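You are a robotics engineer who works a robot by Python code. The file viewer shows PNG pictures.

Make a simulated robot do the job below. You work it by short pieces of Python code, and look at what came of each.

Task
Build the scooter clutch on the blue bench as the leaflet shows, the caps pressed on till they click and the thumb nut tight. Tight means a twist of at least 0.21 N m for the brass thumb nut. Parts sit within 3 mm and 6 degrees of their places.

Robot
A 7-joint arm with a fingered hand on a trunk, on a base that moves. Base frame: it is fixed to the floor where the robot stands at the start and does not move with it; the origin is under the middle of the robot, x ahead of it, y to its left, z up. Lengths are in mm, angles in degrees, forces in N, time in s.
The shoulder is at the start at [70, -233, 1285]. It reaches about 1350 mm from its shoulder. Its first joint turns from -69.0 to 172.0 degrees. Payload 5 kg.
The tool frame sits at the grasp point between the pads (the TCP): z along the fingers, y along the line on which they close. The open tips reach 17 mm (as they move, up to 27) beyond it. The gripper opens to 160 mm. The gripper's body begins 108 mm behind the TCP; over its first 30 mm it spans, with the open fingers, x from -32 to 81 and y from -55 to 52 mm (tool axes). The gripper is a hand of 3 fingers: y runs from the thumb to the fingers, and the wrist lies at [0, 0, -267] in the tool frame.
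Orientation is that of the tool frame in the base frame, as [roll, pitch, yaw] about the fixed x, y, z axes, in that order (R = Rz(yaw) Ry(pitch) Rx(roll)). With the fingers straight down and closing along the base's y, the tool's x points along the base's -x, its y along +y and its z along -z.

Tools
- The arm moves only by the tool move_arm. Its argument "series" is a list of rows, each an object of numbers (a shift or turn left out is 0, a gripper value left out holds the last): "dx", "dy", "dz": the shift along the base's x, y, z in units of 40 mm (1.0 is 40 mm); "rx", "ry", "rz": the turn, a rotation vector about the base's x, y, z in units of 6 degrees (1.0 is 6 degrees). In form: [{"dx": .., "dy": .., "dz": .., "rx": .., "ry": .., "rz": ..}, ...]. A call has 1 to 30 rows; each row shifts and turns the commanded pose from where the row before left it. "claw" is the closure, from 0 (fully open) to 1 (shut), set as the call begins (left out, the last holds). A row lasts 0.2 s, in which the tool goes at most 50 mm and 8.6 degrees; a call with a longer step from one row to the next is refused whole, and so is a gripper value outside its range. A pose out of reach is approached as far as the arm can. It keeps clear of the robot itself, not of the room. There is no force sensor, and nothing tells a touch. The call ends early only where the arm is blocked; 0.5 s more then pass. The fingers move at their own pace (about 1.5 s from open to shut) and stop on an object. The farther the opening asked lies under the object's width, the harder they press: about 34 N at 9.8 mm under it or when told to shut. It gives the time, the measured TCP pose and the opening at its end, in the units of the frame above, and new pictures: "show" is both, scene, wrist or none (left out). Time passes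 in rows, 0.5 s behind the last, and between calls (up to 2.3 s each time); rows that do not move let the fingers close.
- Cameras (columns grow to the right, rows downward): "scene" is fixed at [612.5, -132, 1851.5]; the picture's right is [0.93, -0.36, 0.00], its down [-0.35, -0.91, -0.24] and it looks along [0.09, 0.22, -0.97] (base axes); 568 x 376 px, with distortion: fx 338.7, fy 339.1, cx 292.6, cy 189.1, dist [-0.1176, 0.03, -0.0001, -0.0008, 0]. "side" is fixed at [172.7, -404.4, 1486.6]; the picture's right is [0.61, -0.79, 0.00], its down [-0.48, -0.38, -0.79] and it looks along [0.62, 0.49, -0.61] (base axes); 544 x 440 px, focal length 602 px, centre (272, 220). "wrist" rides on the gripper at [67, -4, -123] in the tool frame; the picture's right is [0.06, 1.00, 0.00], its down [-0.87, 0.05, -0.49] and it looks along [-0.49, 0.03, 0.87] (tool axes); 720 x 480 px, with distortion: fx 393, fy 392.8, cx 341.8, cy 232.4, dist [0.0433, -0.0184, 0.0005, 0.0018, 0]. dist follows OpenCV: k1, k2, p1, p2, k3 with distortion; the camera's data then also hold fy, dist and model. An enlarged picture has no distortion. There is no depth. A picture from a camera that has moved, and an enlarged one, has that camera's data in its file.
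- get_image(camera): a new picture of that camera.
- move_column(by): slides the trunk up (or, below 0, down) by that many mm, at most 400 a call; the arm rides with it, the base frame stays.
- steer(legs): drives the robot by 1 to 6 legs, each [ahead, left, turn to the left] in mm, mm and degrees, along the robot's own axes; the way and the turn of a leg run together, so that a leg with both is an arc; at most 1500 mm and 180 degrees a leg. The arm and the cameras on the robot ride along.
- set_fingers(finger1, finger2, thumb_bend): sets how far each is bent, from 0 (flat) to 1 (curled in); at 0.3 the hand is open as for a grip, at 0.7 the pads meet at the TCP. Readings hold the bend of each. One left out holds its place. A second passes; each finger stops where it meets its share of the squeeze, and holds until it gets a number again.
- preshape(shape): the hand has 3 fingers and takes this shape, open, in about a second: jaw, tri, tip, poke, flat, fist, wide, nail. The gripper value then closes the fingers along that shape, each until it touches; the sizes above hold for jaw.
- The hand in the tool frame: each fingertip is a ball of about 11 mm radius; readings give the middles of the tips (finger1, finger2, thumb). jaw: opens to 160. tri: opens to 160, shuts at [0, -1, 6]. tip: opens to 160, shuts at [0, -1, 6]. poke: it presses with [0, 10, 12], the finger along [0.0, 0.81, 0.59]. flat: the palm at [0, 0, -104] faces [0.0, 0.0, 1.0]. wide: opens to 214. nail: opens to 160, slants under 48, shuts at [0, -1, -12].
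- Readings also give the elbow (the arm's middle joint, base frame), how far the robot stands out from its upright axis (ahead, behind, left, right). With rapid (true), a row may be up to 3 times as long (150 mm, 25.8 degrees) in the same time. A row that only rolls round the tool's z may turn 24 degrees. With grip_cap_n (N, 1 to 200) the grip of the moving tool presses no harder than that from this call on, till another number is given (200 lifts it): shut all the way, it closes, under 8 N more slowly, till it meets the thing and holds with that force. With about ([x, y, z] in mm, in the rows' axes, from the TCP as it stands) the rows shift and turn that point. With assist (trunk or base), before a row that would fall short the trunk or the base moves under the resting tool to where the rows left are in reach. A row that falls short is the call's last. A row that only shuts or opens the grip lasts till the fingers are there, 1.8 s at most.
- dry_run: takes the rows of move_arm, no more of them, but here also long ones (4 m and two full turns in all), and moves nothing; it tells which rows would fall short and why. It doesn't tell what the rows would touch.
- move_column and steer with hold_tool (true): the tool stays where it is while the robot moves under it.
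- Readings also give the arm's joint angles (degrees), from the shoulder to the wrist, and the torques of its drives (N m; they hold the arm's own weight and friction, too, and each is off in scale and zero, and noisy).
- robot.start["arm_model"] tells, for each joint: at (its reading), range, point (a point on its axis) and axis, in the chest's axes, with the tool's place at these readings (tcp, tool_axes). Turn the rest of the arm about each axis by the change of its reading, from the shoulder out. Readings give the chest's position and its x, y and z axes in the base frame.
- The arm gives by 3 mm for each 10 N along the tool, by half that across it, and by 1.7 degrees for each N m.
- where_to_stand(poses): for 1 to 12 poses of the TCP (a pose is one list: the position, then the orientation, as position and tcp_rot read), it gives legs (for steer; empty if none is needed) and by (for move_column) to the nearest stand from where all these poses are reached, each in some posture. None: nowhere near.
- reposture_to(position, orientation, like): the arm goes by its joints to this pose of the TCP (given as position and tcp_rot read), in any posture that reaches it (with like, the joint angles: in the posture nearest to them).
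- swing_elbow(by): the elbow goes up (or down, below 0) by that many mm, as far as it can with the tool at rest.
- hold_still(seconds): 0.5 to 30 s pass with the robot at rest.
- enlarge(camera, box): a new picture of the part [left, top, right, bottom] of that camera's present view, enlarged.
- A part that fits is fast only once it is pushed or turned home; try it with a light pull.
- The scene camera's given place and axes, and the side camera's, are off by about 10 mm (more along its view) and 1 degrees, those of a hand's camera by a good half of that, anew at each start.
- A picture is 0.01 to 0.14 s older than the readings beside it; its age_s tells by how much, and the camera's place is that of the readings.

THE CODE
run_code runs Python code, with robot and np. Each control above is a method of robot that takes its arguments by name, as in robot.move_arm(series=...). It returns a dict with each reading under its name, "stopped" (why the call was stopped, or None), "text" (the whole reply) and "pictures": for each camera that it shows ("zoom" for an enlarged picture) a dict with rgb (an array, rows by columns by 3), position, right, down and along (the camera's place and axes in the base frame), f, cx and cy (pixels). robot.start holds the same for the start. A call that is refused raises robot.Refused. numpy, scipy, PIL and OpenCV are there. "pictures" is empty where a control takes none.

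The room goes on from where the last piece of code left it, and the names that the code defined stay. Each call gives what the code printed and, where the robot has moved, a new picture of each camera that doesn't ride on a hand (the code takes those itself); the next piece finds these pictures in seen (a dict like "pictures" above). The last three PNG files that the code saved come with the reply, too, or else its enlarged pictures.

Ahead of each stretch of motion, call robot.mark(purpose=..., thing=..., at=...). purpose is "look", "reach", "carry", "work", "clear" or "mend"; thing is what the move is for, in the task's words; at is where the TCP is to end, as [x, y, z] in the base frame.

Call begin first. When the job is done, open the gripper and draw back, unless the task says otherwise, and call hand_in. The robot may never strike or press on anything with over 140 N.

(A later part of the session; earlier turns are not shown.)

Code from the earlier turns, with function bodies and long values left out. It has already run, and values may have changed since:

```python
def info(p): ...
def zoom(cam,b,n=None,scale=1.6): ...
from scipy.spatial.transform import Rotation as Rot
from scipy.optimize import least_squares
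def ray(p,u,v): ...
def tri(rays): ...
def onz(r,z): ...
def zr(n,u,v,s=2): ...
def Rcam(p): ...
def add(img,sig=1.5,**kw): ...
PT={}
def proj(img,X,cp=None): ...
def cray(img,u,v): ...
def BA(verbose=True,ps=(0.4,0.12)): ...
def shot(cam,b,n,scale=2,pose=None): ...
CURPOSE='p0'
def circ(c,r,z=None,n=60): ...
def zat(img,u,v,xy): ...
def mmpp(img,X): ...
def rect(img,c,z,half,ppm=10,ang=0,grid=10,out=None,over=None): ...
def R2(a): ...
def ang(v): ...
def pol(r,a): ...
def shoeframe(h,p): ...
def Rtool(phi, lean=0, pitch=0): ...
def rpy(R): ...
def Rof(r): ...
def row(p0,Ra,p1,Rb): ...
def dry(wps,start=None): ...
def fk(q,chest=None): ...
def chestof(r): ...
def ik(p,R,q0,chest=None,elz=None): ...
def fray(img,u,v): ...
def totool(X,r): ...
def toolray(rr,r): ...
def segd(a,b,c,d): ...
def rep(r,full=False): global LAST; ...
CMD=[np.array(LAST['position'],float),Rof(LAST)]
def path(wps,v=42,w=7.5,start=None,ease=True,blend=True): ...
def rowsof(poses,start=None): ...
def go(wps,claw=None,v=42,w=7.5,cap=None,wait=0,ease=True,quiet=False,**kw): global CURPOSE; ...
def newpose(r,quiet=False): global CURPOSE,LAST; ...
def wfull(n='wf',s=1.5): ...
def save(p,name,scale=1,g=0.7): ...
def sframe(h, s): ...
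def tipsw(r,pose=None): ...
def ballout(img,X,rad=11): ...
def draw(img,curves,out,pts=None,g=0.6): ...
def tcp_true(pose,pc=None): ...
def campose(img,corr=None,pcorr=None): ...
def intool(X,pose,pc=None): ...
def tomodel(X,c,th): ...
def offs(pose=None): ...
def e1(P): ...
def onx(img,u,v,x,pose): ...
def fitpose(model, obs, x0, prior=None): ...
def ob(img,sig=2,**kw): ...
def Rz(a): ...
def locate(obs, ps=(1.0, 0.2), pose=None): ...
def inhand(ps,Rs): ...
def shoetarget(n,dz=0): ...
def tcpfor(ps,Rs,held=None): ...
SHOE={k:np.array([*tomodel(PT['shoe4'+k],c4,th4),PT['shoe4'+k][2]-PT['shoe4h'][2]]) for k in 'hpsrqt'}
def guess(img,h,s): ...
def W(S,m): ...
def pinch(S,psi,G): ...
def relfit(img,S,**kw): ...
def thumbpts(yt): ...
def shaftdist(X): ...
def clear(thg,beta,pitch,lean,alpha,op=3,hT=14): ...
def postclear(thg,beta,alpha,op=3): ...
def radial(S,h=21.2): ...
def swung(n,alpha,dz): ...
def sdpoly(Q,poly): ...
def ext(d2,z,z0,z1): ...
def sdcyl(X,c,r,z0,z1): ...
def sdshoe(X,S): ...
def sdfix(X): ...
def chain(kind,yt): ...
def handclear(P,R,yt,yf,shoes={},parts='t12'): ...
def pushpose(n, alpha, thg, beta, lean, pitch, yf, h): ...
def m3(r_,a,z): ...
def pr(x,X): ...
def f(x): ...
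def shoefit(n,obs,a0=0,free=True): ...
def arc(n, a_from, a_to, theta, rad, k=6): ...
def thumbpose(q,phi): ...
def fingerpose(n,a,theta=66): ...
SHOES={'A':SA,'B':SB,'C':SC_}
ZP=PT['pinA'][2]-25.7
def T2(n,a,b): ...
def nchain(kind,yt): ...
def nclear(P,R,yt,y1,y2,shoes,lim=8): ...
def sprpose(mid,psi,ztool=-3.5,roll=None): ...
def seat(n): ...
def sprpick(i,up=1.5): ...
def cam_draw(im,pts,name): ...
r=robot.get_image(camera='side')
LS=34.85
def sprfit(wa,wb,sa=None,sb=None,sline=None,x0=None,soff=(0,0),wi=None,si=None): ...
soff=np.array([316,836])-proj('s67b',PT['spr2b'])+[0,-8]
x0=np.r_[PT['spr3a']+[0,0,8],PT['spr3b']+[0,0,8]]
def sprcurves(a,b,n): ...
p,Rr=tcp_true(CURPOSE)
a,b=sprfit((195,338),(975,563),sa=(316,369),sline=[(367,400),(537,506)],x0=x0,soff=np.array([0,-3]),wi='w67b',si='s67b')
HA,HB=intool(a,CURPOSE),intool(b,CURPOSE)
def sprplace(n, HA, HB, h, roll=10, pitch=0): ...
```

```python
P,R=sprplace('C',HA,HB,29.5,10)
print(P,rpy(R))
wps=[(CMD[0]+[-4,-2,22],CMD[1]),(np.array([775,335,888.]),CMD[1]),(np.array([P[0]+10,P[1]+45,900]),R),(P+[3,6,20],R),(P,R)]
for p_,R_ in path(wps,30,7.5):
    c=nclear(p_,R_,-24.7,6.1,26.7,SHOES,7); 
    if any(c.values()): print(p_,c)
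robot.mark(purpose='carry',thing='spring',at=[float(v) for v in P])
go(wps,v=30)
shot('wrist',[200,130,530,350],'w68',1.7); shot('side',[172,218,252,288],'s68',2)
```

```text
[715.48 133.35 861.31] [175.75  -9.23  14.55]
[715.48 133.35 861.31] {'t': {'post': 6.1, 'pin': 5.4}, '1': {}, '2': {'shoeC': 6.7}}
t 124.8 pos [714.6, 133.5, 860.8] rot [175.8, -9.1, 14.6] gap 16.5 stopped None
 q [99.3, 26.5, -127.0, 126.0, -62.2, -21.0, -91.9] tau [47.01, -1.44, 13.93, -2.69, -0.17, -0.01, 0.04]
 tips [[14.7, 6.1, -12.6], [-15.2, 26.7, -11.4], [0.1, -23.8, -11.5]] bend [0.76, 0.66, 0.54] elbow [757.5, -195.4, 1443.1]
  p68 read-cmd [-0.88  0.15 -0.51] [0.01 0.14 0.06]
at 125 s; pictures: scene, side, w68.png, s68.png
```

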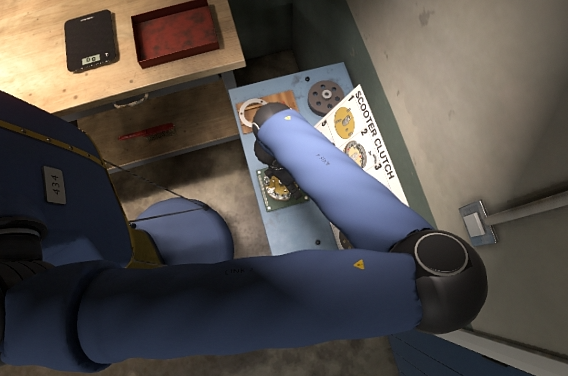

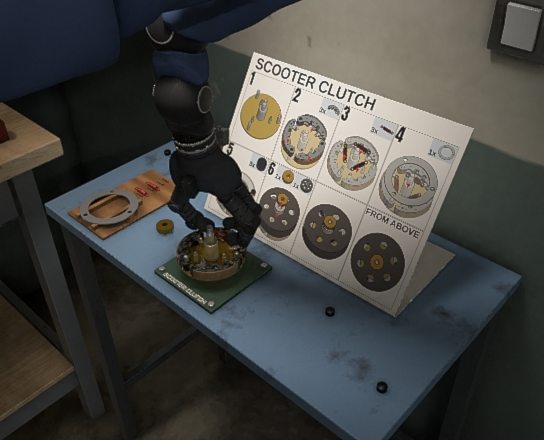

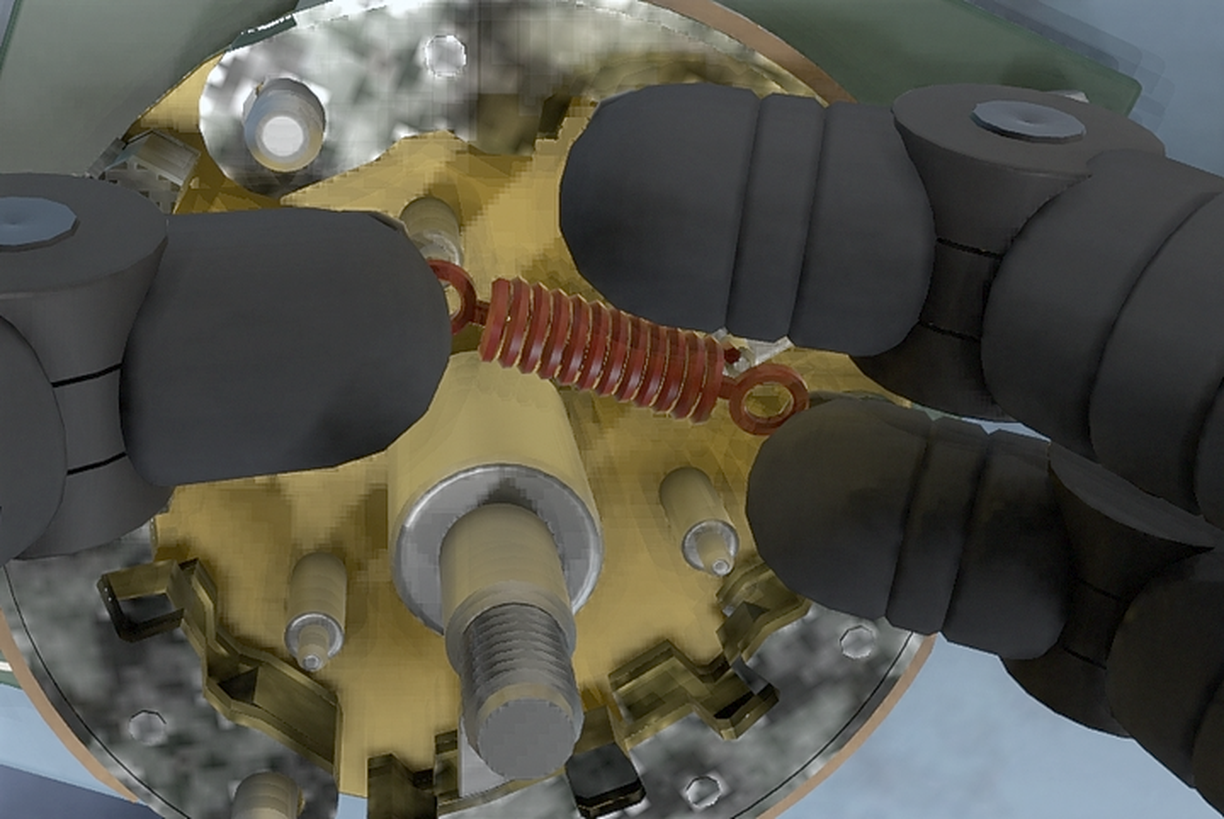

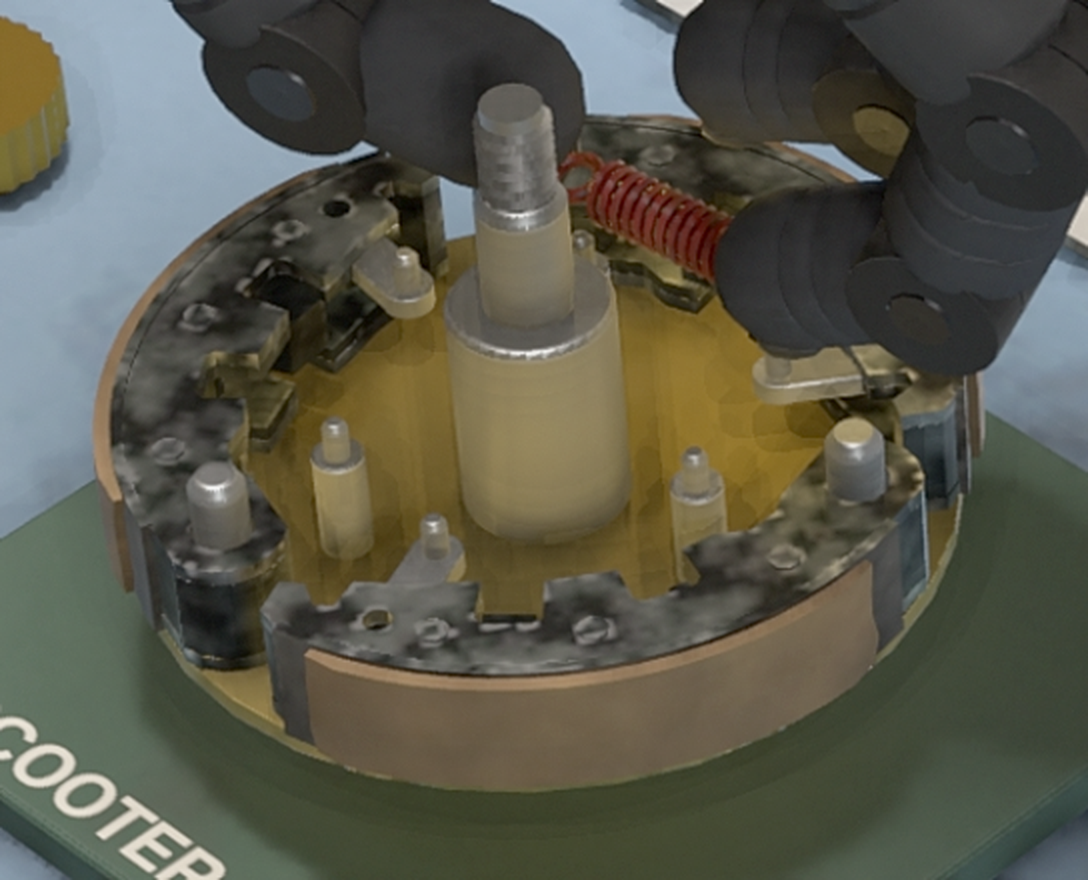

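```python
print({k:np.round(v,1).tolist() for k,v in PT.items() if not k.startswith('spr')})
shot('wrist',[295,180,435,260],'w68b',1.7); shot('side',[208,222,243,252],'s68b',2)
```

```text
{'boardNE': [836.9, 441.1, 806.1], 'boardNW': [638.0, 458.0, 806.1], 'boardSE': [826.6, 326.9, 806.1], 'boardSW': [628.6, 344.4, 806.2], 'boltNE': [752.5, 188.0, 812.8], 'boltNW': [632.8, 198.6, 812.8], 'boltSE': [741.8, 68.4, 812.8], 'boltSW': [622.3, 78.9, 812.8], 'dh1': [899.0, 384.7, 833.3], 'dh2': [933.6, 400.9, 833.3], 'dh3': [964.9, 378.9, 833.3], 'dh4': [961.6, 341.1, 833.3], 'dh5': [927.1, 324.9, 833.3], 'dh6': [895.8, 346.9, 833.3], 'hub': [930.3, 362.9, 848.8], 'leafS': [775.9, -158.1, 804.5], 'nut': [715.9, 276.8, 815.2], 'pinA': [643.0, 147.0, 859.7], 'pinB': [697.6, 88.5, 859.8], 'pinC': [721.0, 165.1, 859.7], 'postA': [663.9, 147.1, 854.0], 'postB': [687.3, 106.6, 854.0], 'postC': [710.6, 147.0, 854.0], 'ringh1': [644.9, 409.8, 819.4], 'ringh2': [722.9, 427.8, 819.4], 'ringh3': [699.5, 351.4, 819.4], 'shaft': [687.3, 133.5, 897.3], 'shoe1h': [666.9, -17.1, 818.4], 'shoe1p': [720.7, -15.2, 821.0], 'shoe1s': [728.7, -0.6, 818.4], 'shoe2h': [659.1, -127.3, 818.3], 'shoe2p': [707.7, -150.0, 821.1], 'shoe2s': [721.7, -140.7, 818.4], 'shoe3h': [882.5, -199.1, 818.4], 'shoe3p': [828.4, -194.2, 821.0], 'shoe3s': [819.0, -207.7, 818.4], 'leafN': [803.4, 262.5, 804.5], 'leafTN': [952.5, 252.5, 1065.8], 'leafTS': [925.9, -166.8, 1065.8], 'tabNE': [1054.5, 487.5, 799.6], 'tabNW': [632.4, 523.8, 799.6], 'tabSE': [985.9, -279.1, 799.6], 'tabSW': [566.0, -242.0, 799.6], 'shoe2q': [674.7, -120.1, 818.6], 'shoe2r': [701.0, -123.3, 818.7], 'shoe4h': [612.0, 1.0, 818.4], 'shoe4p': [665.1, 9.7, 821.0], 'shoe4r': [644.2, 27.9, 818.6], 'shoe4s': [671.2, 25.1, 818.4], 'hf1': [681.2, 36.9, 844.6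], 'hf1d': [667.9, 53.7, 865.7], 'hf1m': [664.8, 63.1, 911.2], 'hf2': [711.3, 38.6, 844.9], 'hth': [700.2, -30.6, 844.7], 'hthd': [687.9, -40.1, 869.5], 'hthm': [683.5, -61.0, 911.4], 'shoe4q': [620.6, 15.7, 818.8], 'shoe4t': [664.1, 27.6, 818.8], 'shoe5h': [652.9, -55.0, 818.3], 'shoe5p': [647.9, -1.2, 820.1], 'shoe5q': [638.7, -45.1, 818.7], 'shoe5r': [628.0, -21.2, 818.4], 'shoe5s': [632.4, 5.6, 818.4], 'shoe5t': [629.4, -1.4, 818.8]}
at 125 s; pictures: w68b.png, s68b.png
```

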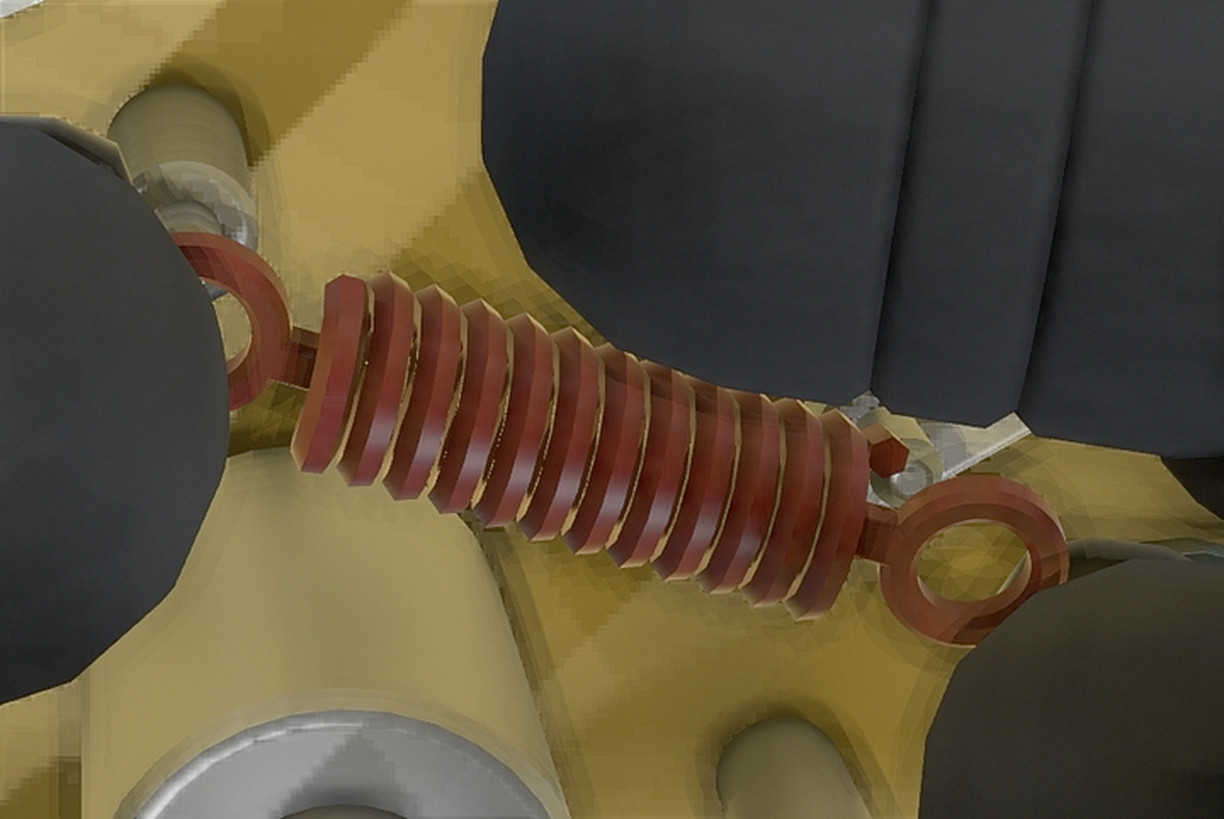

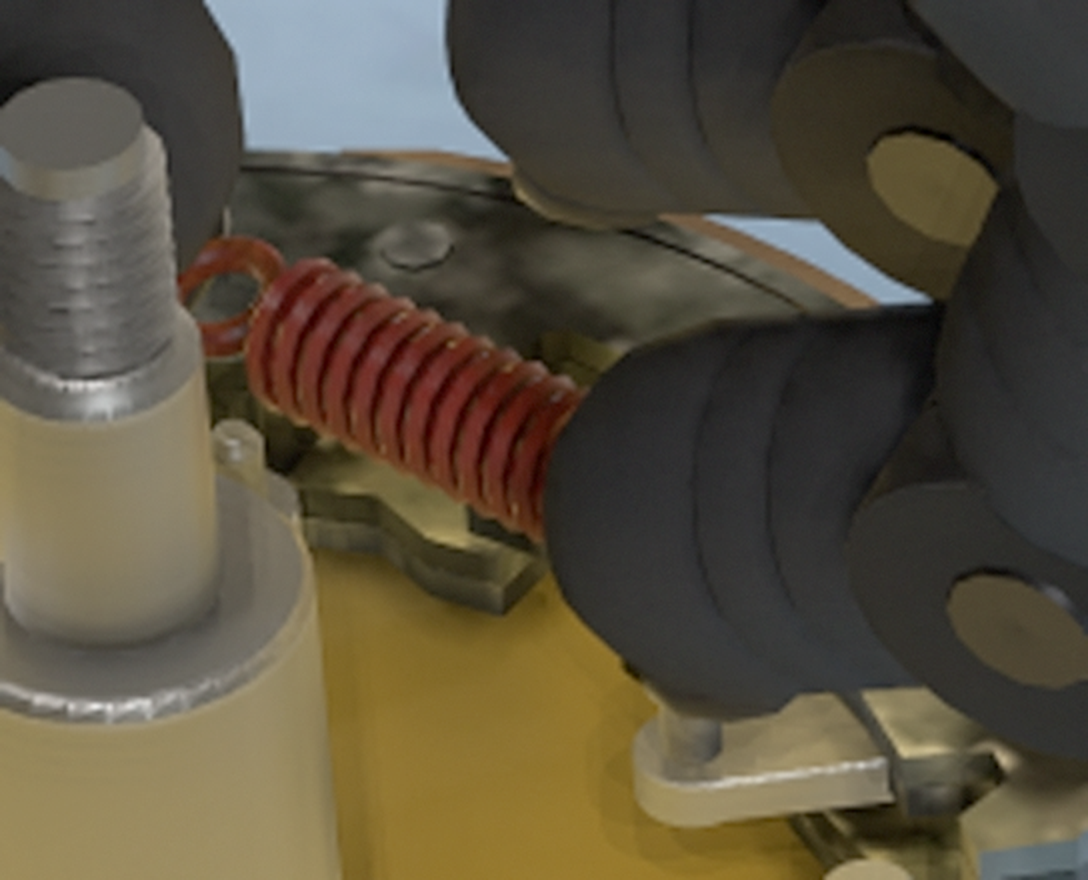

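```python
S=SHOES['C']; PT['tabC']=S[0]+S[1]@SHOE['p']
locate(ob('w68',2,pinC=(283,137),postA=(312,662),postB=(721,567),shaft=(525,739))+ob('w68b',4,tabC=(910,482)))
print('side check',proj('s68b',PT['postC']),'(235,430)',proj('s68b',PT['shaft']),'(68,123)')
p,Rr=tcp_true(CURPOSE)
x0=np.r_[p+Rr@HA,p+Rr@HB]
a,b=sprfit((192,321),(975,561),sa=(232,297),sline=[(300,335),(547,456)],x0=x0,soff=np.array([0,0]),wi='w68b',si='s68b')
print(a,b,intool(a,CURPOSE),intool(b,CURPOSE))
print('a-post',a-PT['postC'],'b-tab',b-PT['tabC'])
u=(b-a)/np.linalg.norm(b-a)
for rl in (20,):
    n=Rot.from_rotvec(u*np.radians(rl)).apply([0,0,1.])
    draw('w68b',sprcurves(a,b,n),'o1.png',pts=[PT['postC'],PT['tabC']]); draw('s68b',sprcurves(a,b,n),'o2.png',pts=[PT['postC'],PT['tabC']])
```

```text
locate [ 0.05  0.47  0.89  0.06  0.06 -0.03] res [-0.98 -0.01 -0.39 -0.07 -0.88  0.04  0.61 -0.36  1.31  0.47]
true-cmd (array([-0.83,  0.61,  0.38]), array([0.07, 0.19, 0.03]))
side check [233.38 438.44] (235,430) [ 73.08 135.16] (68,123)
res [-0.4   0.28 -0.57  0.53  0.05 -1.36 -0.09  0.28 -0.59]
[711.34 147.29 863.72] [710.72 112.49 864.65] [  0.47 -13.54  -2.96] [-8.62 20.06 -2.94]
a-post [0.73 0.27 9.71] b-tab [ 0.28 -0.18 10.25]
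at 125 s; pictures: o1.png, o2.png
```

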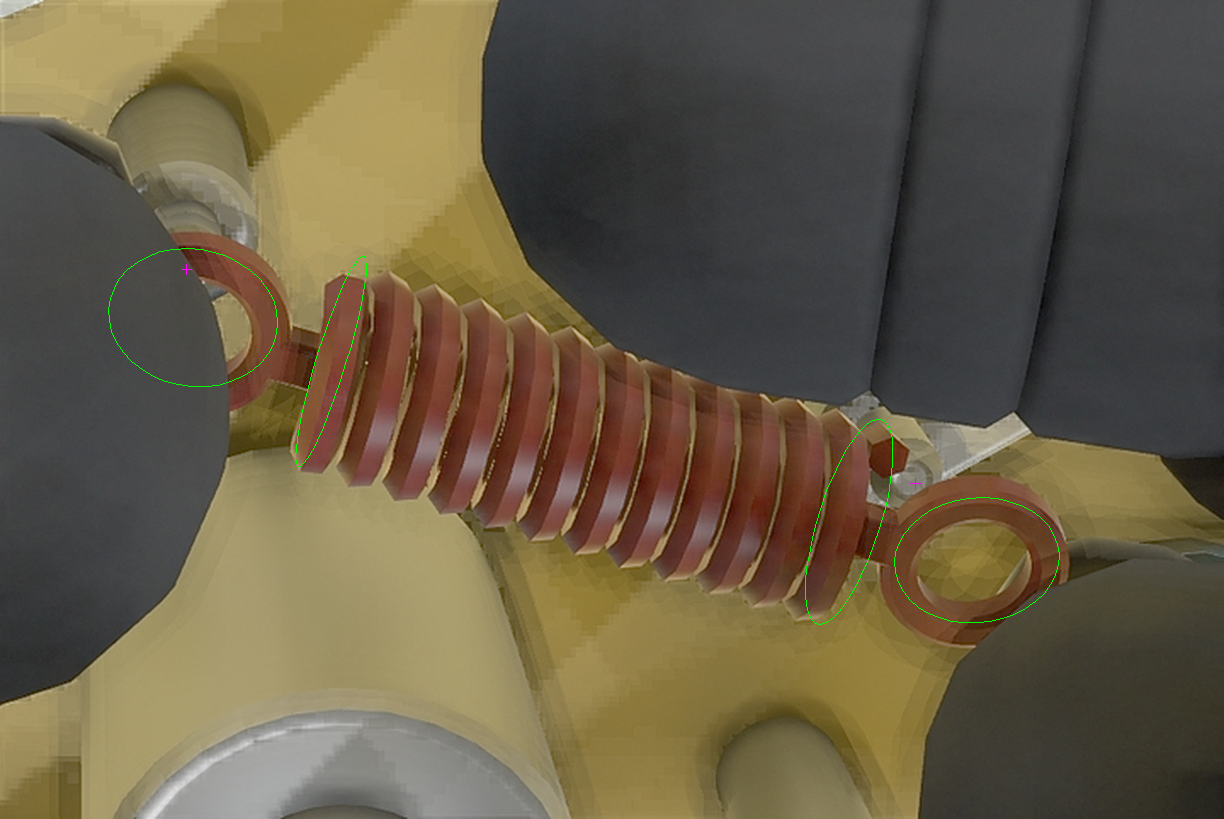

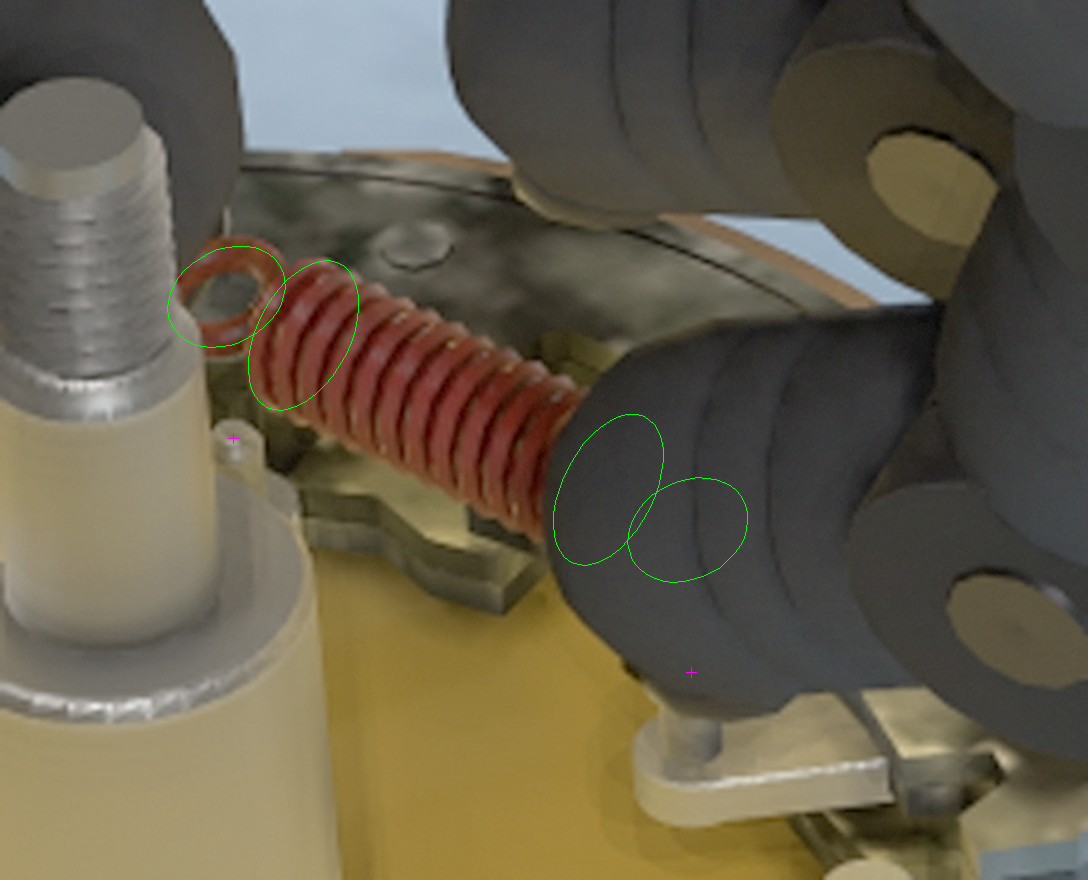

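```python
Pc=CMD[0]+[-0.4,0,-10.0]
robot.mark(purpose='carry',thing='spring',at=[float(v) for v in Pc])
go([(Pc,CMD[1])],v=3)
shot('wrist',[200,130,530,350],'w69',1.7); shot('wrist',[295,180,435,260],'w69b',1.7); shot('side',[208,222,243,252],'s69b',2)
```

```text
t 126.4 pos [714.0, 132.2, 851.0] rot [175.8, -9.2, 14.6] gap 16.5 stopped None
 q [98.4, 26.4, -127.2, 125.4, -61.9, -21.8, -92.3] tau [45.33, -1.93, 13.38, -1.9, -0.37, 0.08, 0.13]
 tips [[14.7, 6.1, -12.6], [-15.2, 26.7, -11.4], [0.1, -25.2, -11.7]] bend [0.76, 0.67, 0.54] elbow [759.3, -197.0, 1440.0]
  p69 read-cmd [-1.08 -1.15 -0.31] [0.04 0.04 0.06]
at 126 s; pictures: scene, side, w69.png, w69b.png, s69b.png
```

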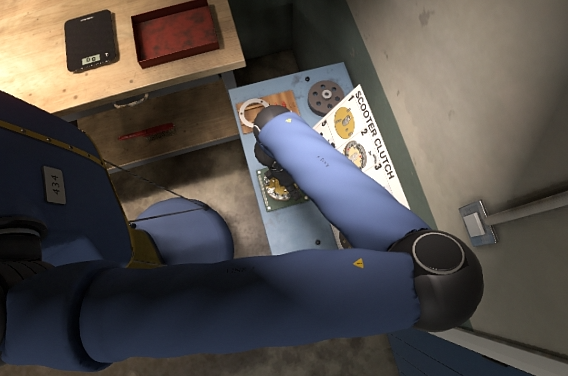

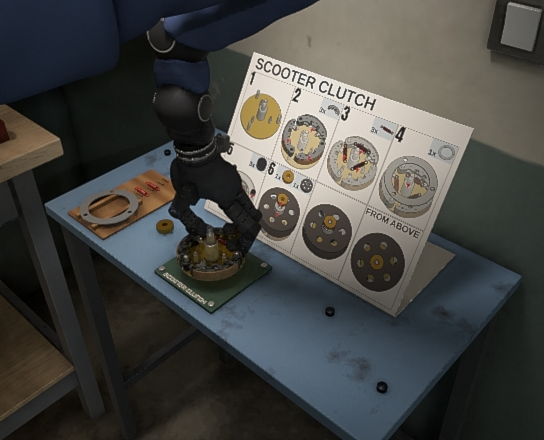

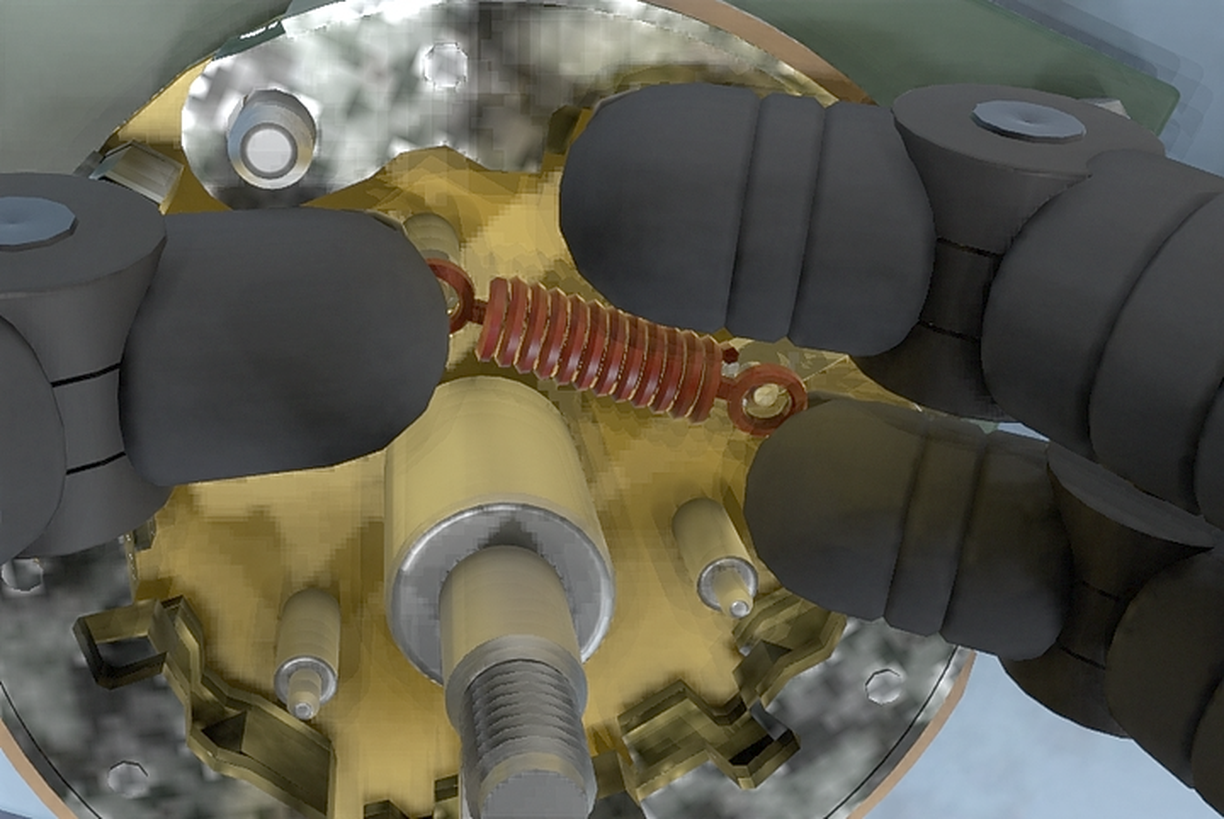

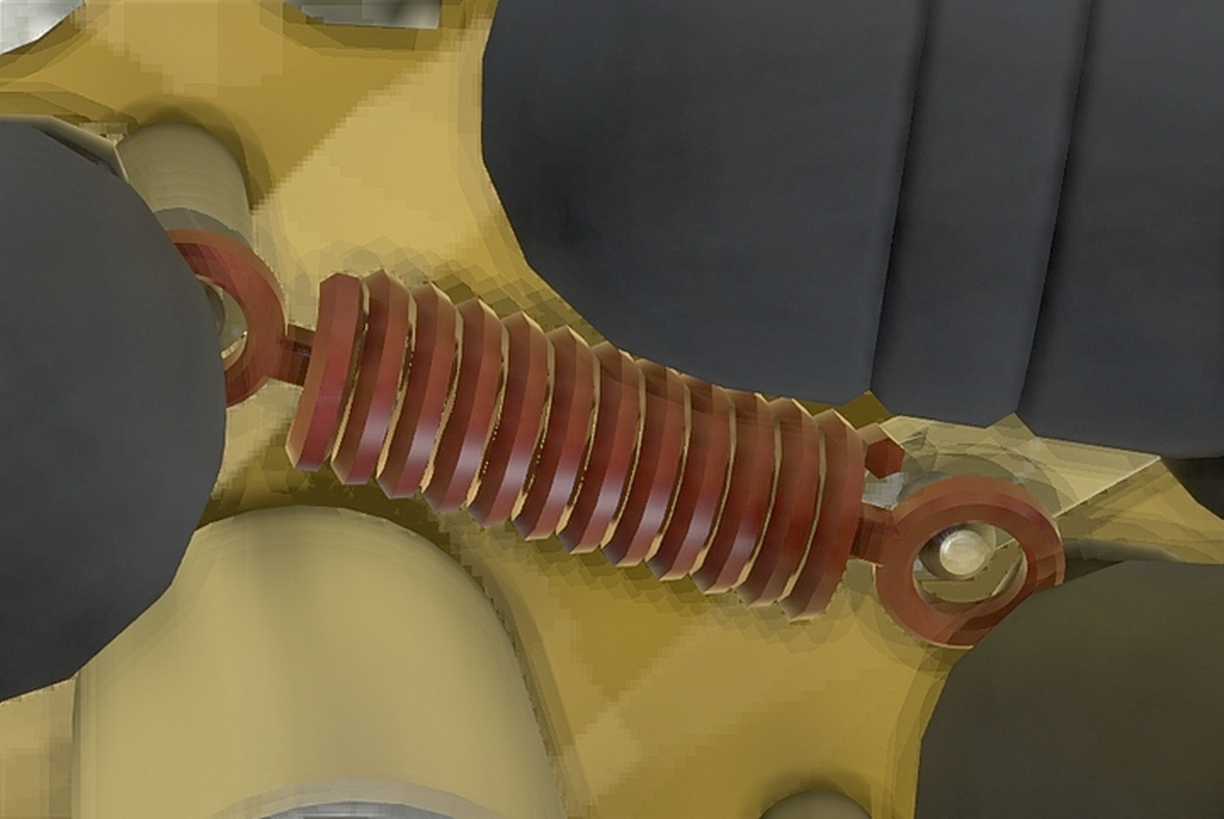

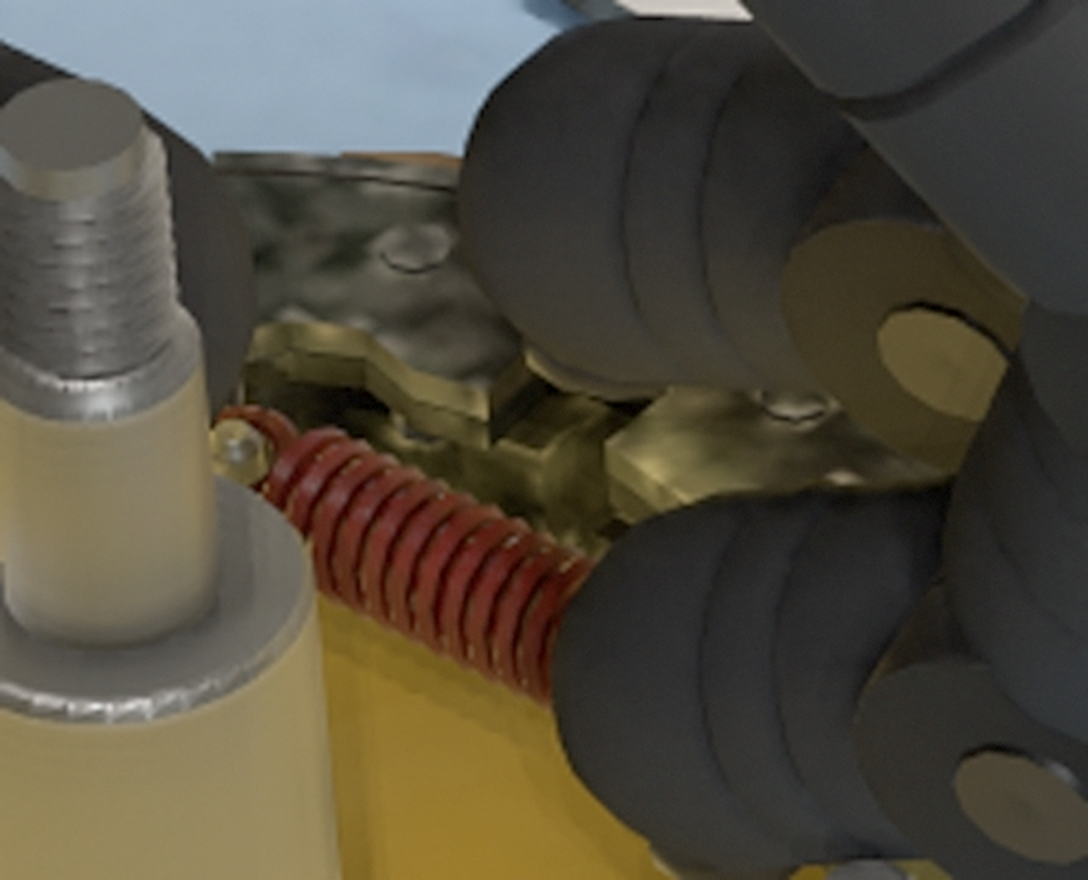

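```python
locate(ob('w69',2,pinC=(268,150),postA=(304,711),postB=(739,608))+ob('w69b',4,tabC=(966,550)))
p,Rr=tcp_true(CURPOSE); print('eyes h',(p+Rr@np.array([0.4,-13.7,-2.7]))[2]-ZP,(p+Rr@np.array([-8.8,19.9,-2.6]))[2]-ZP)
for yt,yf in ((-25,26.7),(-30,29),(-32,30.5),(-34,32)): print(yt,yf,nclear(p,Rr,yt,yf,yf,SHOES,2))
robot.mark(purpose='clear',thing='spring',at=[float(v) for v in CMD[0]])
go([],claw=1-41/160,wait=1)
shot('wrist',[200,130,530,350],'w70',1.7); shot('side',[208,222,243,252],'s70b',2)
```

```text
locate [ 0.3  -0.25 -0.8  -0.   -0.08 -0.03] res [-0.    0.53 -0.41 -0.7  -0.01 -0.18  0.38  0.11]
true-cmd (array([-0.78, -1.4 , -1.11]), array([ 0.04, -0.04,  0.03]))
eyes h 17.90788191406716 18.767793811979573
-25 26.7 {'t': {'post': -0.2, 'pin': 1.8, 'shoeA': -0.1, 'shoeC': 1.0}, '1': {'shoeC': 1.4}, '2': {'pin': -2.2, 'shoeB': 1.5, 'shoeC': 0.5}}
-30 29 {'t': {'pin': 1.5, 'shoeA': -0.7, 'shoeC': 0.4}, '1': {'shoeC': 1.6}, '2': {'pin': -2.6, 'shoeB': 0.8, 'shoeC': 1.9}}
-32 30.5 {'t': {'pin': 1.7, 'shoeA': -1.2, 'shoeC': 0.2}, '1': {'shoeC': 1.7}, '2': {'pin': -2.8, 'shoeB': 0.3}}
-34 32 {'t': {'shoeA': -1.6, 'shoeC': 0.1}, '1': {'shoeC': 1.8}, '2': {'pin': -2.9, 'shoeB': 0.2, 'shoeC': 1.8}}
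t 128.3 pos [714.7, 135.3, 853.4] rot [175.2, -9.1, 14.7] gap 44.8 stopped None
 q [98.7, 26.0, -127.1, 125.3, -62.4, -21.2, -91.9] tau [40.34, -0.35, 7.31, -0.93, -1.62, 1.45, 0.21]
 tips [[15.6, 31.4, -12.5], [-15.3, 41.1, -4.2], [0.9, -31.2, -13.5]] bend [0.64, 0.57, 0.5] elbow [760.6, -191.5, 1438.8]
  p70 read-cmd [-0.38  1.95  2.09] [-0.56 -0.01  0.06]
at 128 s; pictures: scene, side, w70.png, s70b.png
```

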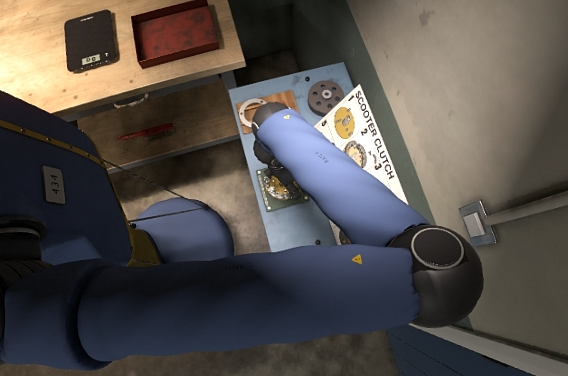

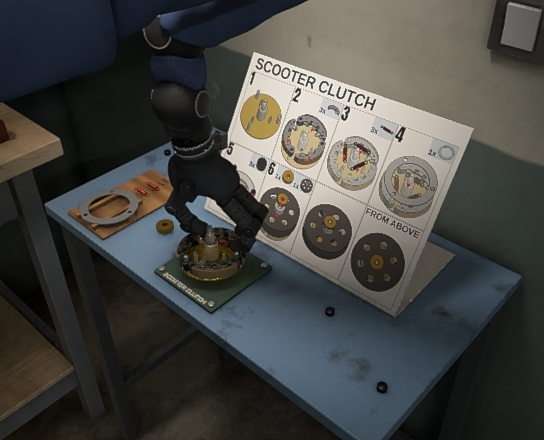

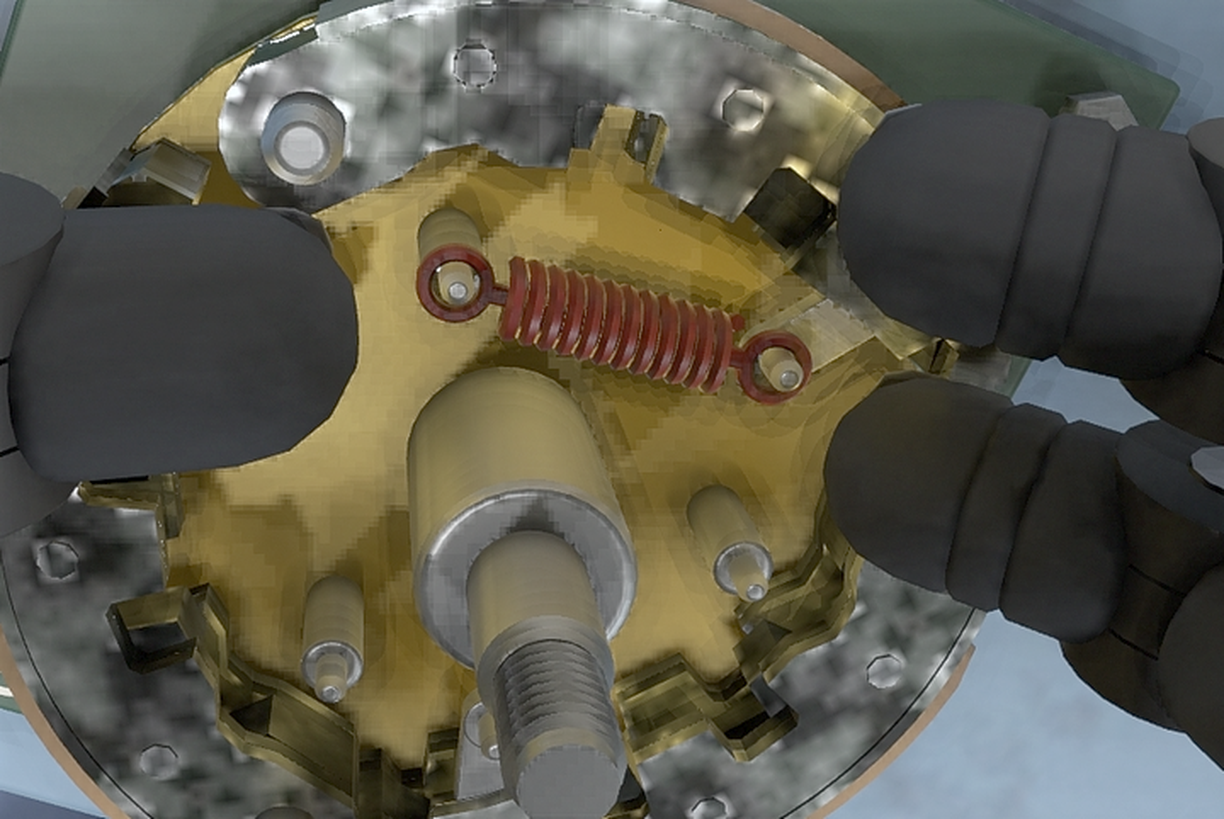

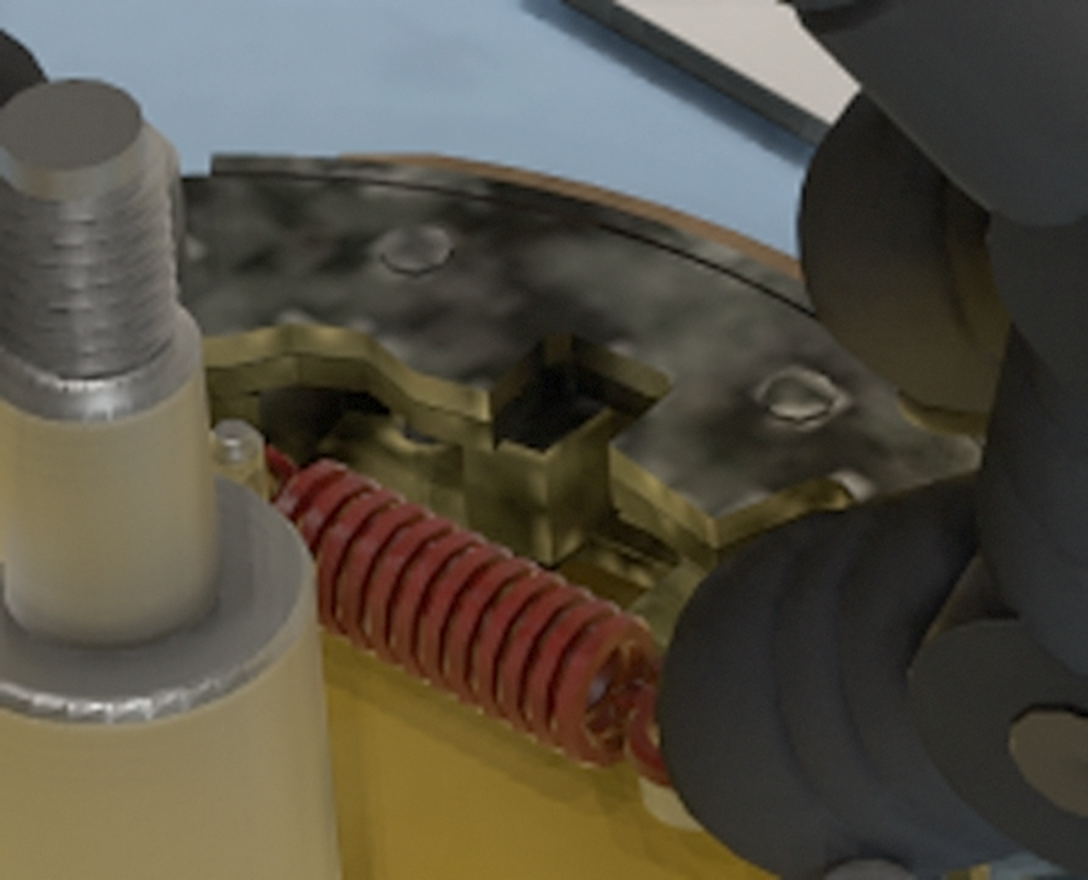

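```python
P0=CMD[0].copy()
robot.mark(purpose='clear',thing='spring',at=[float(v) for v in P0+[4,8,30]])
go([(P0+[0.5,2,6],CMD[1]),(P0+[1,3,14],CMD[1]),(P0+[4,8,30],CMD[1])],v=6)
shot('wrist',[200,130,530,350],'w71',1.7); shot('side',[172,218,252,288],'s71',2)
```

```text
t 130.2 pos [720.2, 142.4, 880.7] rot [175.6, -9.1, 14.7] gap 40.6 stopped None
 q [100.7, 26.2, -125.5, 126.4, -63.5, -19.0, -90.9] tau [45.55, -1.6, 13.86, -3.33, -0.24, 0.07, 0.06]
 tips [[15.6, 31.4, -12.5], [-15.0, 30.7, -11.8], [0.9, -31.2, -13.5]] bend [0.64, 0.64, 0.5] elbow [758.2, -193.0, 1461.5]
  p71 read-cmd [ 1.12  1.05 -0.61] [-0.18  0.09  0.13]
at 130 s; pictures: scene, side, w71.png, s71.png
```

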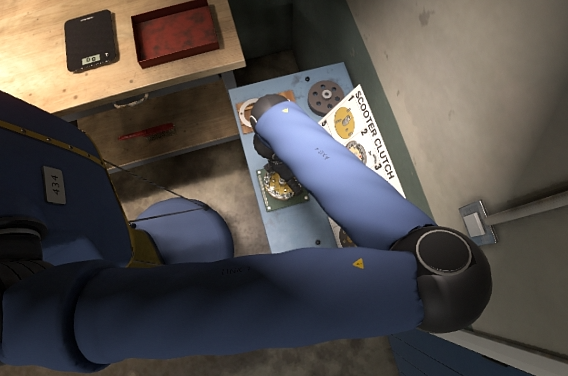

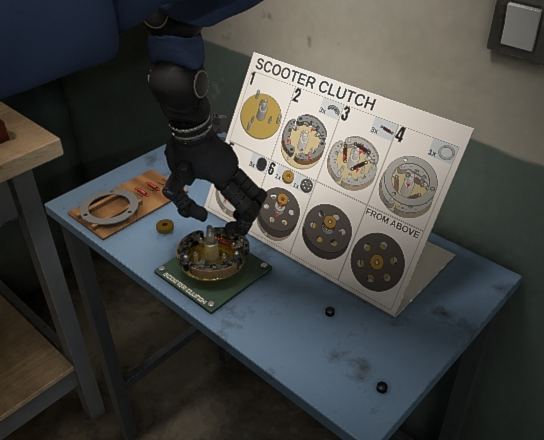

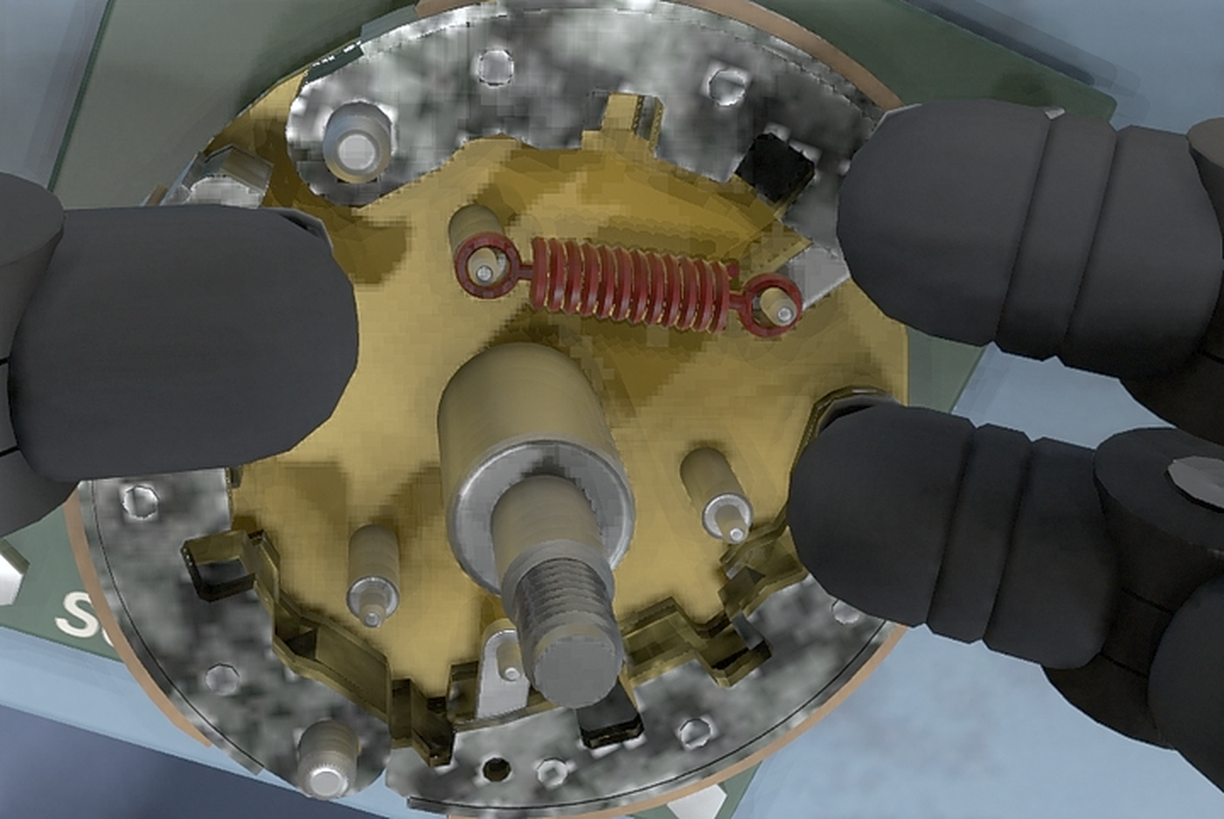

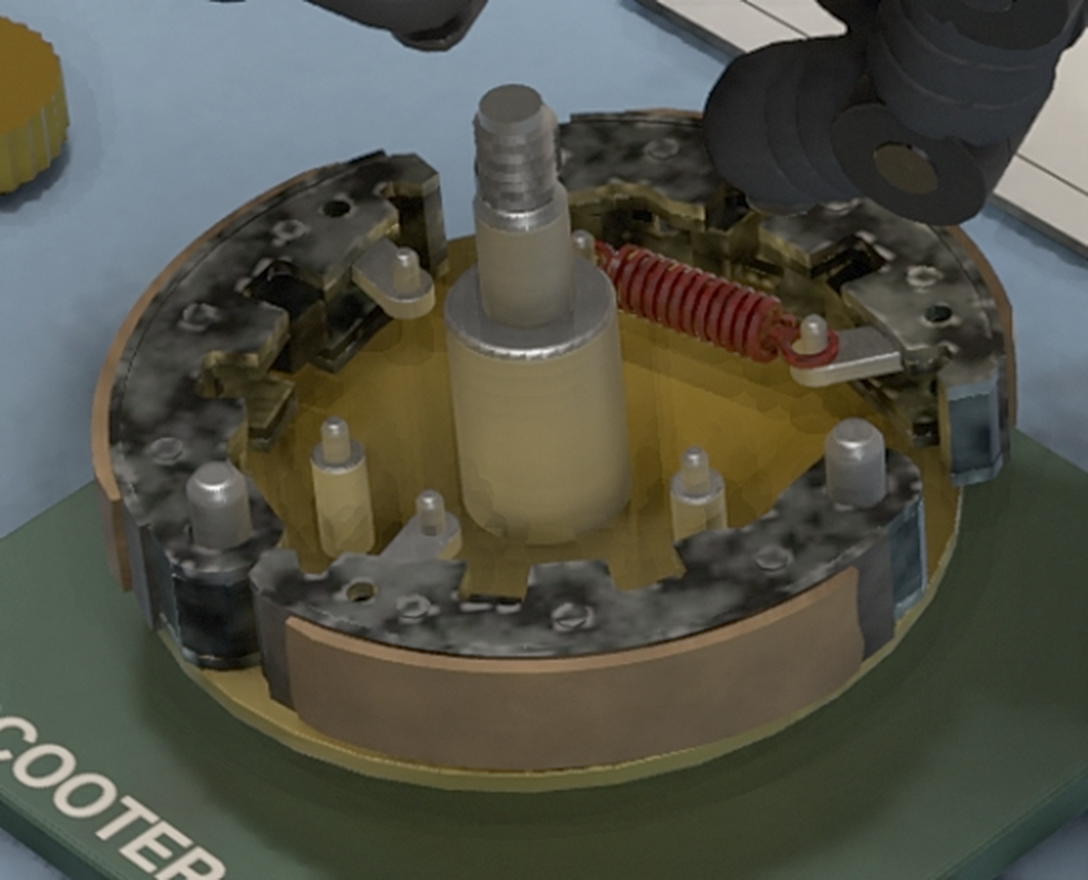

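```python
print({k:np.round(v,1).tolist() for k,v in SHOE.items()})
locate(ob('w71',2,pinC=(358,152),postA=(374,618),postB=(736,536),shaft=(574,671),pinA=(326,779),postC=(484,273)))
shot('side',[172,218,252,288],'s71',2); shot('wrist',[200,60,560,380],'w71b',1.7)
```

```text
{'h': [46.5, 0.0, 0.0], 'p': [3.3, -32.1, 2.6], 's': [4.9, -48.6, 0.0], 'r': [30.2, -38.8, 0.2], 'q': [45.6, -17.1, 0.4], 't': [12.4, -47.7, 0.4]}
locate [ 0.17  0.33 -0.36  0.12  0.13  0.11] res [-0.47  0.4  -0.92 -0.3  -0.23 -0.88  0.48 -0.69  0.24  1.12  0.64  0.41]
true-cmd (array([ 1.29,  1.37, -0.97]), array([-0.06,  0.21,  0.24]))
at 130 s; pictures: s71.png, w71b.png
```

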